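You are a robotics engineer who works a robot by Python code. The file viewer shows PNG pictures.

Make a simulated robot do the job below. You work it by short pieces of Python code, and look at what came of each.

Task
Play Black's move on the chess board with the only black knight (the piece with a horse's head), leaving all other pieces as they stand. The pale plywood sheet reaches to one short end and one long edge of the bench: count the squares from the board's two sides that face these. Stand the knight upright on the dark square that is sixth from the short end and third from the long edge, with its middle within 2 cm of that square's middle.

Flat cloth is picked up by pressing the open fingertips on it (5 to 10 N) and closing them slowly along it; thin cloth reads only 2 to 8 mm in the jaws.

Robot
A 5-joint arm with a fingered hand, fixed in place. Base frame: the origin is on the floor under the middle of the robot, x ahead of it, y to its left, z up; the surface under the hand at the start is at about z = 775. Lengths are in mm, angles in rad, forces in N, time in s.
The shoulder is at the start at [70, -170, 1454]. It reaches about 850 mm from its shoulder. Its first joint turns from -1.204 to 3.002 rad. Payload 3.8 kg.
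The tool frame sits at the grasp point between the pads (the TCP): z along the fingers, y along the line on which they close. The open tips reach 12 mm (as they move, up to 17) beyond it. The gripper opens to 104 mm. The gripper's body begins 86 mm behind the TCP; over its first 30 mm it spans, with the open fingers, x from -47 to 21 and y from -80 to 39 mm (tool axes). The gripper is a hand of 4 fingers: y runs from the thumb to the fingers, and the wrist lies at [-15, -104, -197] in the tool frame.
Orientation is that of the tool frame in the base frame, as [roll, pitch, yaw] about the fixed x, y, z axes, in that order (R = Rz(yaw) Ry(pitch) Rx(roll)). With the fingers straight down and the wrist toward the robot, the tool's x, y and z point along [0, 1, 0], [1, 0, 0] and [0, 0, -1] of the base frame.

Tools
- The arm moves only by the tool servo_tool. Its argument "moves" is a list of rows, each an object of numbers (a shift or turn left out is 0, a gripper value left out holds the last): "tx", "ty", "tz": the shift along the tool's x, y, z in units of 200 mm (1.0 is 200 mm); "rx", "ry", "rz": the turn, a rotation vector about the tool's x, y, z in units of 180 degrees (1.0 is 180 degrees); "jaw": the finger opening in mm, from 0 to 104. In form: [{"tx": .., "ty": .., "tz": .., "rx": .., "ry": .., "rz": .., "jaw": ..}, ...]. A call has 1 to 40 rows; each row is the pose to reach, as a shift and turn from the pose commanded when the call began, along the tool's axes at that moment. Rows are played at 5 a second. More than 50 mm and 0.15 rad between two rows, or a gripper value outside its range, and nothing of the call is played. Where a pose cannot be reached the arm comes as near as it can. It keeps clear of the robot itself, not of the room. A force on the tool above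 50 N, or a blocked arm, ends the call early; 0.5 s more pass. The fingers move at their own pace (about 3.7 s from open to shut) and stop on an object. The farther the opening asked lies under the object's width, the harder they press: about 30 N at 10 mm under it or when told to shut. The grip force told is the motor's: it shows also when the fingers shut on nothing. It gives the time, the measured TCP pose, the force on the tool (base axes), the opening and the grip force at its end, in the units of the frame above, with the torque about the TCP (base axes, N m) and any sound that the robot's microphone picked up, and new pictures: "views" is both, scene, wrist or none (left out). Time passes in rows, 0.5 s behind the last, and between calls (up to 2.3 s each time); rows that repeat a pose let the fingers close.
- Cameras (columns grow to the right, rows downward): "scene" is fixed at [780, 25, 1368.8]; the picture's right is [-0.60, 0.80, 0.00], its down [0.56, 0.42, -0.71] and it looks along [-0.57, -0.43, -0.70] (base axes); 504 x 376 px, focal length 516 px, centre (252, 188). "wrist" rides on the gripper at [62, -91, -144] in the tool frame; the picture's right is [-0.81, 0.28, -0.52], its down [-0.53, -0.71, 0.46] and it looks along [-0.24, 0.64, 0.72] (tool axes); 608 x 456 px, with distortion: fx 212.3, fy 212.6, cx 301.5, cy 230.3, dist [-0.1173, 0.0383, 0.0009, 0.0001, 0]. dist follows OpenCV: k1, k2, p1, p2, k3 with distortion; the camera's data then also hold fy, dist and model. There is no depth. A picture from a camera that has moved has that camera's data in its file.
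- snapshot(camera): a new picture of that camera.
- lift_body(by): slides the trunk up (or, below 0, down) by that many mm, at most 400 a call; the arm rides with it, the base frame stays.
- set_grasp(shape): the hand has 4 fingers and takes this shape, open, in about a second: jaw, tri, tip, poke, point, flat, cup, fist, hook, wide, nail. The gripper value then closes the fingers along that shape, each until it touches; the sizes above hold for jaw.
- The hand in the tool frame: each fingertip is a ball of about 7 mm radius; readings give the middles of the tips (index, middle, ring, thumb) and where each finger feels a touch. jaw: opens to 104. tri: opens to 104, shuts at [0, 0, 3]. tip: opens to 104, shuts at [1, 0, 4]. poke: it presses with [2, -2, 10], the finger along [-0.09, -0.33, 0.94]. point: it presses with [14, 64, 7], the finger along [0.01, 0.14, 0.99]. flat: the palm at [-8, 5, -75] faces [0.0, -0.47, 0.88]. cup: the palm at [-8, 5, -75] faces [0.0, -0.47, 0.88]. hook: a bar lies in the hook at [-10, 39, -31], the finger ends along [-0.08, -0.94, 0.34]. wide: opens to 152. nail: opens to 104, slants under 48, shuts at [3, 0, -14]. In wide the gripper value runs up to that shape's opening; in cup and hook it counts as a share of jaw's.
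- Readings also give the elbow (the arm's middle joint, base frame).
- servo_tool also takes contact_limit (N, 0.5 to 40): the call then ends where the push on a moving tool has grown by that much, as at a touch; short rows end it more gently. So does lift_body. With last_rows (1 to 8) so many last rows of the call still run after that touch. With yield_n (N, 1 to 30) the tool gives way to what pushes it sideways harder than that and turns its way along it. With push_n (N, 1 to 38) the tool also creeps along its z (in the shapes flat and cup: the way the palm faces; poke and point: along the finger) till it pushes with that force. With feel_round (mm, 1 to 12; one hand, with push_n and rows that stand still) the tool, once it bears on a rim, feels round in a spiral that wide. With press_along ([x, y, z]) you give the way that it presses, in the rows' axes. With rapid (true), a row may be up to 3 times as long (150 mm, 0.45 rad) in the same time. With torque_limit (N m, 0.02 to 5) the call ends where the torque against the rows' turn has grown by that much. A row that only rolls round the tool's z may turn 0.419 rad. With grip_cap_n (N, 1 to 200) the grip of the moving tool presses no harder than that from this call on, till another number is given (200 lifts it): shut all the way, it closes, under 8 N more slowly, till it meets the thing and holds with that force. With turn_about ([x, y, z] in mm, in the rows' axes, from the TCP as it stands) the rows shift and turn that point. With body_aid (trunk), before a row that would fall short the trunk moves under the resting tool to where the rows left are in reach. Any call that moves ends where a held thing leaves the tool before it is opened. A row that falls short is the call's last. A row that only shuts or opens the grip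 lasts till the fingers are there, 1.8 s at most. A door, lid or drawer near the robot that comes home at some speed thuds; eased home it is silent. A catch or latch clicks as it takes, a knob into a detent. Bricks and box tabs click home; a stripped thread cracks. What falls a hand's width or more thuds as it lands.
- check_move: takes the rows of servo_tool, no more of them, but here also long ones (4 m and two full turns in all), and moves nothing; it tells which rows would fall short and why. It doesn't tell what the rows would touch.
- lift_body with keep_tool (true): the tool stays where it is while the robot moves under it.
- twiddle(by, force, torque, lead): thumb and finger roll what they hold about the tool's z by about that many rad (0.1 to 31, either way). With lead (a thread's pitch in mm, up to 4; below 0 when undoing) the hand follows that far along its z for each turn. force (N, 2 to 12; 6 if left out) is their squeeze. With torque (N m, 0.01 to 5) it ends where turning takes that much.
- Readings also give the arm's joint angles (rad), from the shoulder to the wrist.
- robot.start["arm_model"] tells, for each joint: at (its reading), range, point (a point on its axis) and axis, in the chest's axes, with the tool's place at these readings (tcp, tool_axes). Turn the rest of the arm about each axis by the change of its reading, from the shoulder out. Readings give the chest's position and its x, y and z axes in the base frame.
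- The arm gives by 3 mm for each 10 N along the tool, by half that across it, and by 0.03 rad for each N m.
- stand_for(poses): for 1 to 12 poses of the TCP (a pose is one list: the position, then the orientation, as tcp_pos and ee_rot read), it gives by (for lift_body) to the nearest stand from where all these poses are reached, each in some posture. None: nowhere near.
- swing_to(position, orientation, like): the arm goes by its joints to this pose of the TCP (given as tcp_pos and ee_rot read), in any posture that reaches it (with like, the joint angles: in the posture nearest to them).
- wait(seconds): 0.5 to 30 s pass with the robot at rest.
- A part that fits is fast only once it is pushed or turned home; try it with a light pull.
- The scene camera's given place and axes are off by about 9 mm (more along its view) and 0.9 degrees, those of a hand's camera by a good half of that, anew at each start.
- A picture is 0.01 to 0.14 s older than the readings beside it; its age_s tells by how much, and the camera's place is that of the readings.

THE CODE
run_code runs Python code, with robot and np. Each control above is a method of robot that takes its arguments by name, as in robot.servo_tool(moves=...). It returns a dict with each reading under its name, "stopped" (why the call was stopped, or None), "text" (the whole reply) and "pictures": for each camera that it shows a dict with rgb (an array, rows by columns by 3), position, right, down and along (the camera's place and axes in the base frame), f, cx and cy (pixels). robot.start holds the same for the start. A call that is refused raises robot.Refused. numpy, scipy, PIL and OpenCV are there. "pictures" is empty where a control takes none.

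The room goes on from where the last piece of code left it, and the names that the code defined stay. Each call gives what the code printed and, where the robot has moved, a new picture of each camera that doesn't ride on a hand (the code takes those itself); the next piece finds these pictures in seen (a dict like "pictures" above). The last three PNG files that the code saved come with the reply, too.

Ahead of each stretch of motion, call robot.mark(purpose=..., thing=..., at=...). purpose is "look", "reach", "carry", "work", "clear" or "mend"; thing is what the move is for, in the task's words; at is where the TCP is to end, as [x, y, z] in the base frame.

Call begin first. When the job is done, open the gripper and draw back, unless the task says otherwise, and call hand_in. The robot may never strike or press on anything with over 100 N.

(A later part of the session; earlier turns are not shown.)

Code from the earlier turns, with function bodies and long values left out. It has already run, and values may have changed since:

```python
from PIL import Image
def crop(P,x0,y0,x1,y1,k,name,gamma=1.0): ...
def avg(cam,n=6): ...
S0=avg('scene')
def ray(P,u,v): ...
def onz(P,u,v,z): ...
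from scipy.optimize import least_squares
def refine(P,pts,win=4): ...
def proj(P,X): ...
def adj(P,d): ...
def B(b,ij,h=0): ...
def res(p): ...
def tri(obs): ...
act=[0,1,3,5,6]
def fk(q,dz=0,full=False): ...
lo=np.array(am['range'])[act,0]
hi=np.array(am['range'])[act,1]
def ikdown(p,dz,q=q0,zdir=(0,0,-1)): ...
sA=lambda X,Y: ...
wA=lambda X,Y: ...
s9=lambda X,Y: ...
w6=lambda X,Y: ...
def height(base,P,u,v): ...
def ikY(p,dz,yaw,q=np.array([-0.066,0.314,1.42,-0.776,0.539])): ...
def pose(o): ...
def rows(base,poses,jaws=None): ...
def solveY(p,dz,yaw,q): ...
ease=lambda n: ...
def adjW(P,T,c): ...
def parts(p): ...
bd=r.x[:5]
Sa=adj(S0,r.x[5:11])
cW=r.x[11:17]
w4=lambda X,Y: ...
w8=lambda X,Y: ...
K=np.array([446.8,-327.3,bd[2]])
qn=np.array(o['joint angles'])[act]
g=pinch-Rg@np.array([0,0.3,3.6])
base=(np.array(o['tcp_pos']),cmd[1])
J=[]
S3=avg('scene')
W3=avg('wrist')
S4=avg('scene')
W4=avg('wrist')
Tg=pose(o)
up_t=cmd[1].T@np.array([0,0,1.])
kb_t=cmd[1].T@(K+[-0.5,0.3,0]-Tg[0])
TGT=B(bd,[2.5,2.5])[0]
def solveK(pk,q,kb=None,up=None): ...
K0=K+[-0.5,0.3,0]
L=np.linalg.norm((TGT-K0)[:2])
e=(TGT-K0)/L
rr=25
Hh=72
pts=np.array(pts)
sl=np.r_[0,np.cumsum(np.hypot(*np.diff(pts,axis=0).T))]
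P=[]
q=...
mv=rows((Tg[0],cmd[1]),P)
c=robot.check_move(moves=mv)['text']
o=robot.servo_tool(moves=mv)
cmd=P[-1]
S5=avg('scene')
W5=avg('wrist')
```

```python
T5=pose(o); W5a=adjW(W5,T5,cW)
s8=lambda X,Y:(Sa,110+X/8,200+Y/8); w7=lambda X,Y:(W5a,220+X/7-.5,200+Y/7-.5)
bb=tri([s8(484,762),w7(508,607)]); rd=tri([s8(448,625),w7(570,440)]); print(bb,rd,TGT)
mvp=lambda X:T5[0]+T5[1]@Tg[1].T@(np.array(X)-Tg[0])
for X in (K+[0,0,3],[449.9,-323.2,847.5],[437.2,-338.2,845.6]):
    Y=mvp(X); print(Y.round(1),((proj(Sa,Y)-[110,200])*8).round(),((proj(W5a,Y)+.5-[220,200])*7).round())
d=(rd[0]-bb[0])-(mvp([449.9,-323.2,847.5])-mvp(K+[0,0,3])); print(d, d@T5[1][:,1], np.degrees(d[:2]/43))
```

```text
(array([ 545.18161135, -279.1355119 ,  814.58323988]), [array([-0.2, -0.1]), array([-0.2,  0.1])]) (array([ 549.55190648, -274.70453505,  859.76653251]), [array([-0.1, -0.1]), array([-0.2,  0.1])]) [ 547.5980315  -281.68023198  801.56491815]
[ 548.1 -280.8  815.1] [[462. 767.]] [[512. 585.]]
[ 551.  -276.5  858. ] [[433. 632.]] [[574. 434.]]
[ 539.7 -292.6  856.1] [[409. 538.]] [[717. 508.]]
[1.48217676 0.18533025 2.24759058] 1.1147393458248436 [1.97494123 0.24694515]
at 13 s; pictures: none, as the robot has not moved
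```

```python
q=np.array(o['joint angles'])[act]; P=[]
for u,h in [(.4,2.5),(.85,5.5),(1,8),(1,9.5),(1,10.7),(1,11.7)]:
    q,T=solveK(T5[0]+[2.2*u,-2.3*u,-h],q,kb=np.zeros(3)); P.append(T)
mv=rows((T5[0],cmd[1]),P)
robot.mark(purpose='carry',thing='black knight',at=P[-1][0].tolist())
o=robot.servo_tool(moves=mv,contact_limit=2.5); print(o['stopped'],o['text']); cmd=P[-1]
S6=avg('scene'); W6=avg('wrist')
crop(S6,110,200,250,340,8,'a.png',0.55)
crop(W6,220,200,380,360,7,'b.png',0.55)
print(((proj(Sa,TGT+[0,0,3])-[110,200])*8).round())
```

```text
None t: 14.0
tcp_pos: [551.0, -283.2, 839.0]
ee_rot: [-3.14, -0.233, 0.97]
wrist_force: [-0.7, 0.7, 2.0]
torque: [0.0, 0.0, 0.02]
width: 5.6
gripper_force: 6.6
shape: tip
fingertips: [[1.0, 10.4, 3.2], [-7.7, -2.4, -58.6], [-25.1, -4.0, -66.1], [0.7, -11.7, 2.8]]
touch: [[1.3, 4.0, 4.2], -, -, [0.8, -7.0, 3.0]]
joint angles: [0.215, 0.209, 0.0, 1.061, 0.0, -0.623, 0.705]
elbow: [169.7, -242.4, 1133.0]
joints allow a turn about the tool's z of: [0.0, 0.0]
trunk travel left (down, up): [-906.0, 34.0]
chest position: [-1.5, -0.7, 1452.8]
chest axes: [[1.0, 0.0, 0.0003], [0.0, 1.0, 0.0], [-0.0003, 0.0, 1.0]]
[[468. 799.]]
at 14 s; pictures: scene, a.png, b.png
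```

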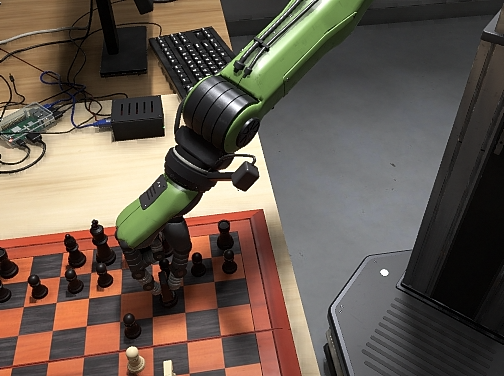

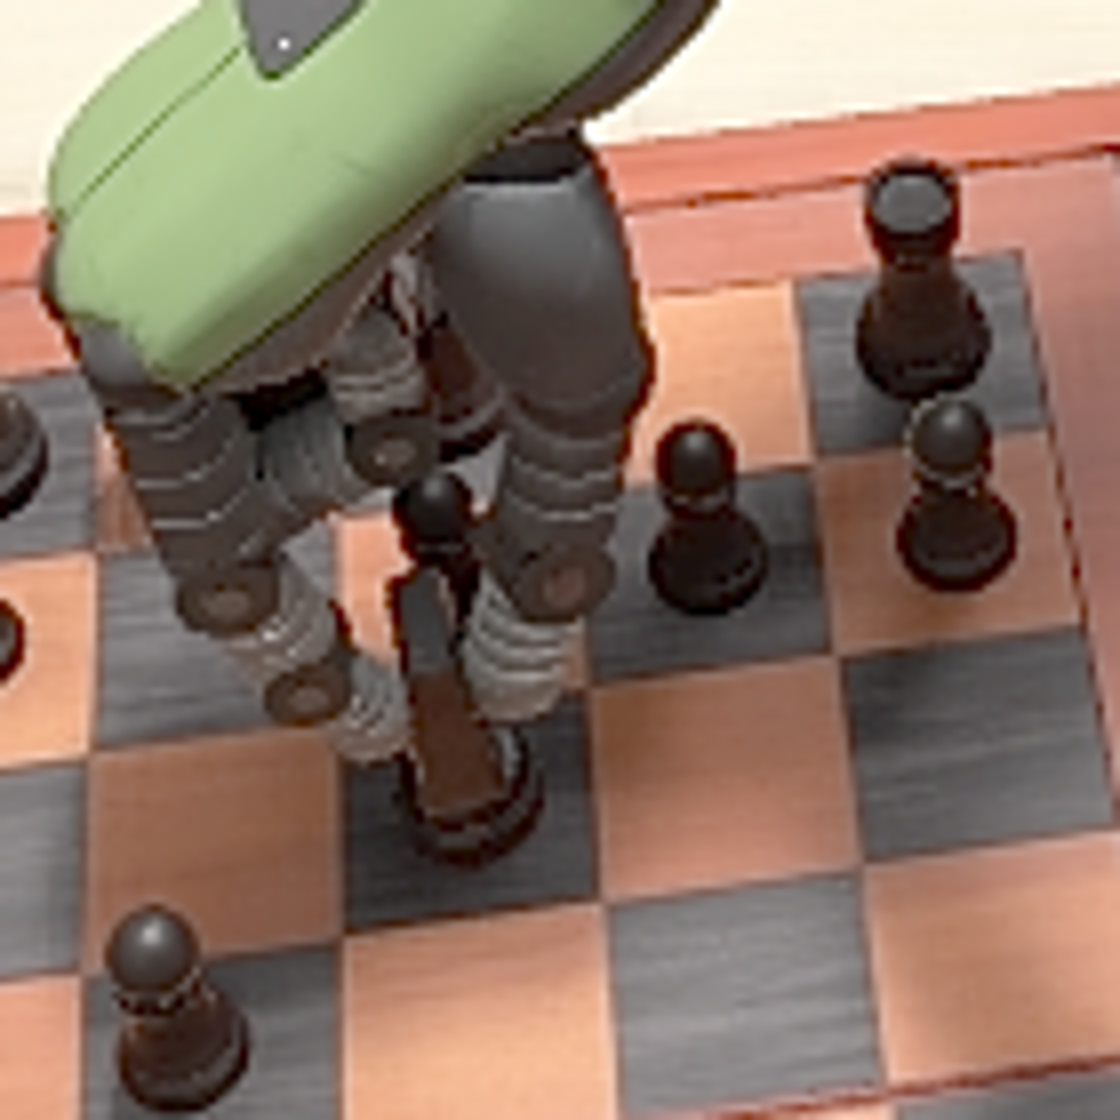

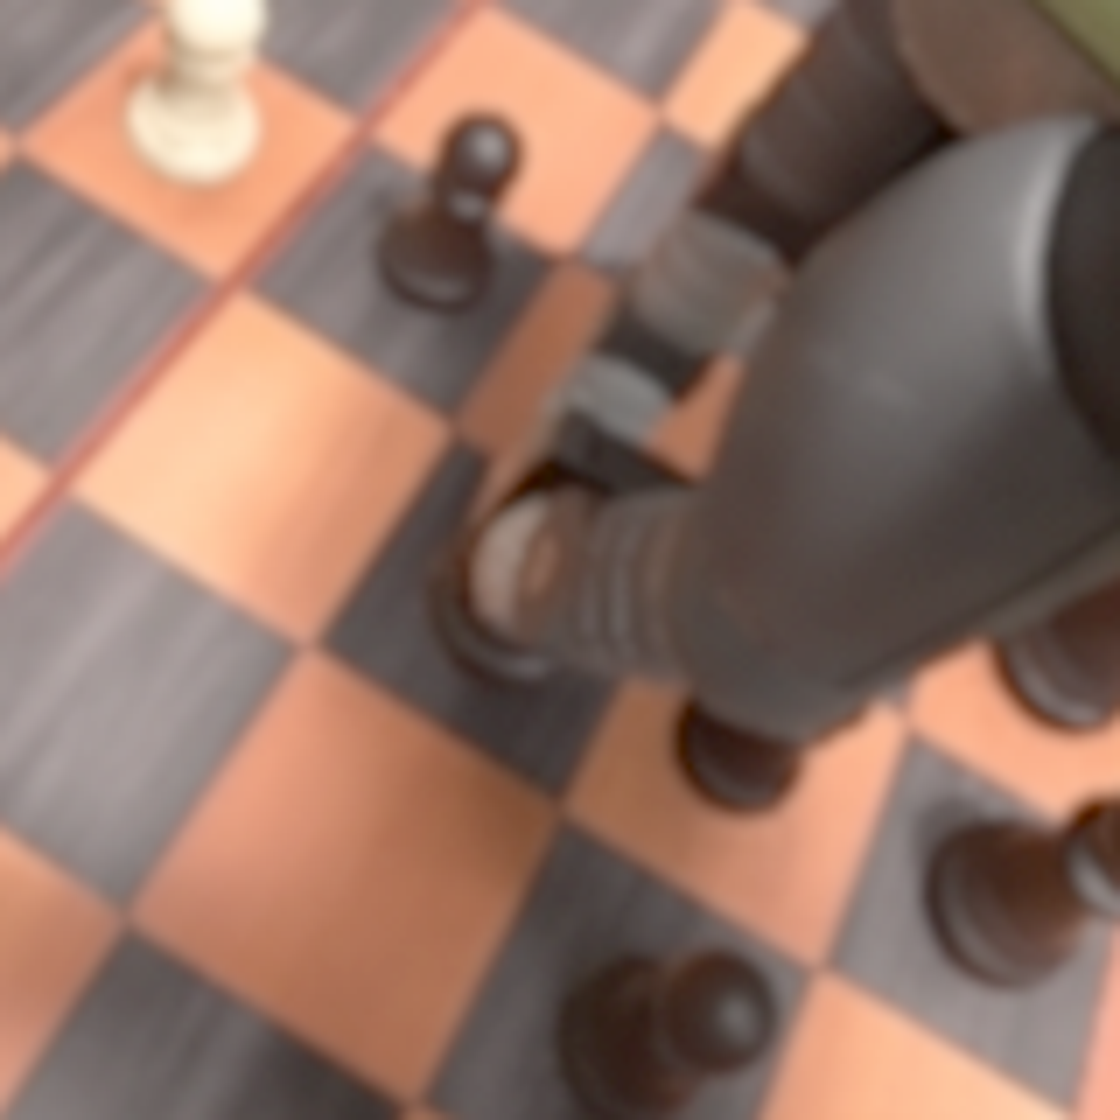

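```python
T6=pose(o); end=T6[0]+[-25,-10,125]
q=np.array(o['joint angles'])[act]; P=[]; J=[]
for s_ in ease(10):
    w_=max(0,(s_-.35)/.65)**2
    q,T=solveK(T6[0]+[-25*w_,-10*w_,125*s_],q,kb=np.zeros(3)); P.append(T); J.append(30 if s_<.4 else 60)
mv=rows((T6[0],cmd[1]),P,J); c=robot.check_move(moves=mv)['text']; assert 'every row is in reach' in c,c
robot.mark(purpose='clear',thing='black knight',at=end.tolist())
o=robot.servo_tool(moves=[{'jaw':30}]); print(o['stopped'],o['text'])
if o['width']>24 and 'touch' not in o:
    o=robot.servo_tool(moves=mv); print(o['stopped'],o['text']); cmd=P[-1]
S7=avg('scene'); W7=avg('wrist')
crop(S7,110,200,250,340,8,'a.png',0.55)
crop(W7,0,0,608,456,2,'b.png',0.7)
Image.fromarray(np.vstack([S0['rgb'][190:,:300],S7['rgb'][190:,:300]])).resize((1050,1302),Image.BICUBIC).save('c.png')
```

```text
None t: 15.7
tcp_pos: [551.8, -283.0, 838.6]
ee_rot: [-3.14, -0.233, 0.97]
wrist_force: [0.6, -0.3, 0.3]
mean force: [-0.16, 0.23, 0.59]
torque: [0.01, 0.03, -0.04]
width: 29.6
gripper_force: 0.1
shape: tip
fingertips: [[0.2, 23.3, 4.3], [-9.1, -4.0, -47.6], [-25.5, -7.5, -55.9], [0.4, -22.5, 3.2]]
joint angles: [0.215, 0.208, 0.0, 1.056, 0.0, -0.621, 0.703]
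elbow: [170.5, -238.6, 1133.3]
joints allow a turn about the tool's z of: [0.0, 0.0]
trunk travel left (down, up): [-906.0, 34.0]
chest position: [-1.2, -0.9, 1452.8]
chest axes: [[1.0, 0.0, 0.0], [0.0, 1.0, 0.0002], [0.0, -0.0002, 1.0]]
None t: 18.2
tcp_pos: [527.4, -294.6, 963.1]
ee_rot: [3.137, -0.231, 0.863]
wrist_force: [0.4, 0.3, -0.9]
torque: [-0.04, -0.01, 0.02]
width: 59.7
gripper_force: 0.1
shape: tip
fingertips: [[0.2, 36.9, 3.1], [-9.0, -3.4, -47.0], [-25.5, -7.5, -55.9], [0.0, -37.2, 4.1]]
joint angles: [0.075, 0.302, 0.0, 1.665, 0.0, -1.121, 0.862]
elbow: [125.3, -271.5, 1133.4]
joints allow a turn about the tool's z of: [0.0, 0.0]
trunk travel left (down, up): [-906.0, 34.0]
chest position: [-1.1, -0.9, 1452.8]
chest axes: [[1.0, 0.0, -0.0001], [0.0, 1.0, 0.0001], [0.0001, -0.0001, 1.0]]
at 18 s; pictures: scene, a.png, b.png, c.png
```

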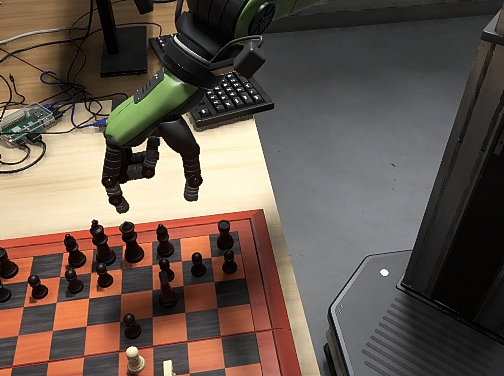

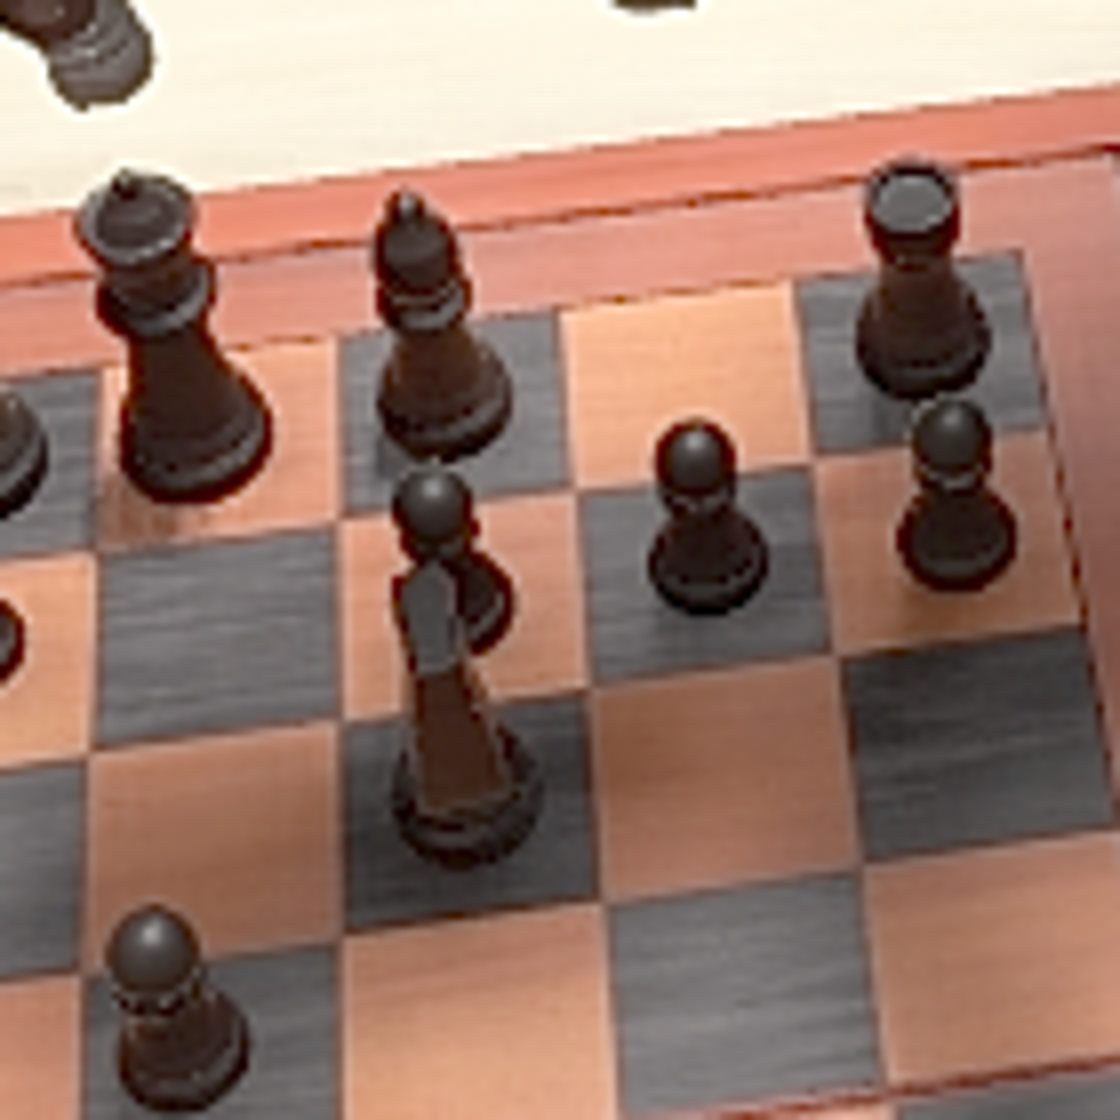

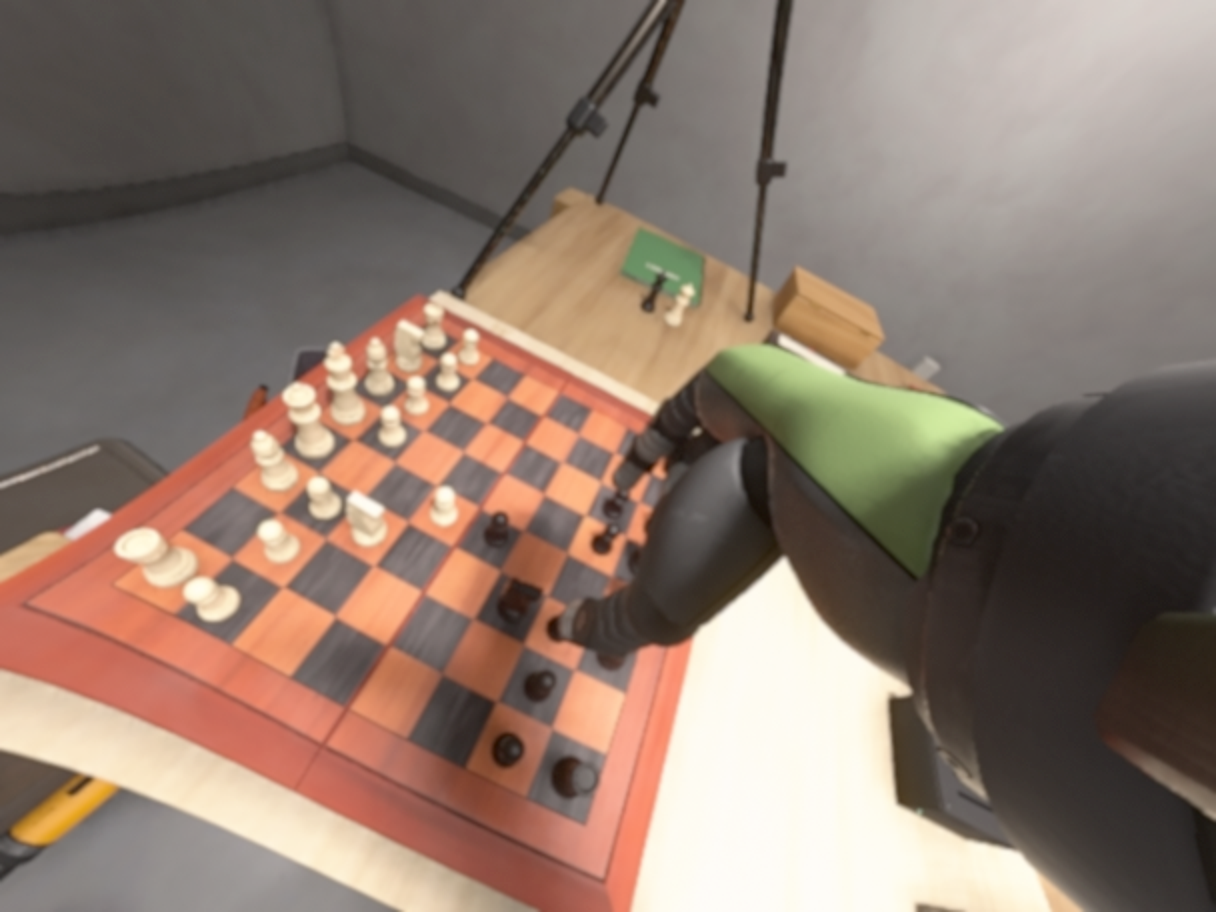

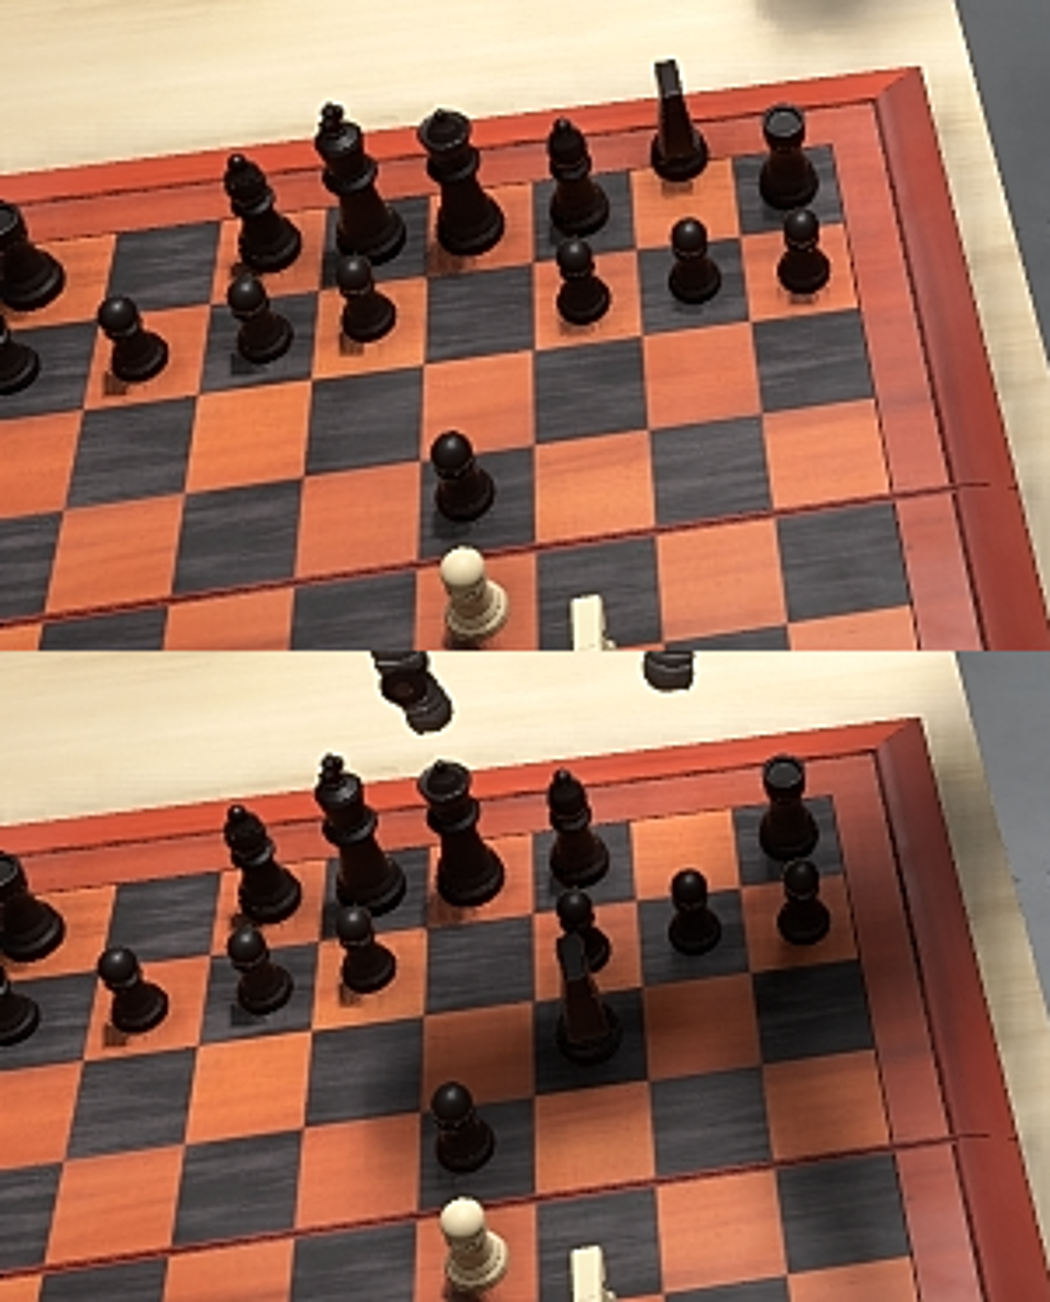

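Request:
hand_in()

```text
Handed in.
```

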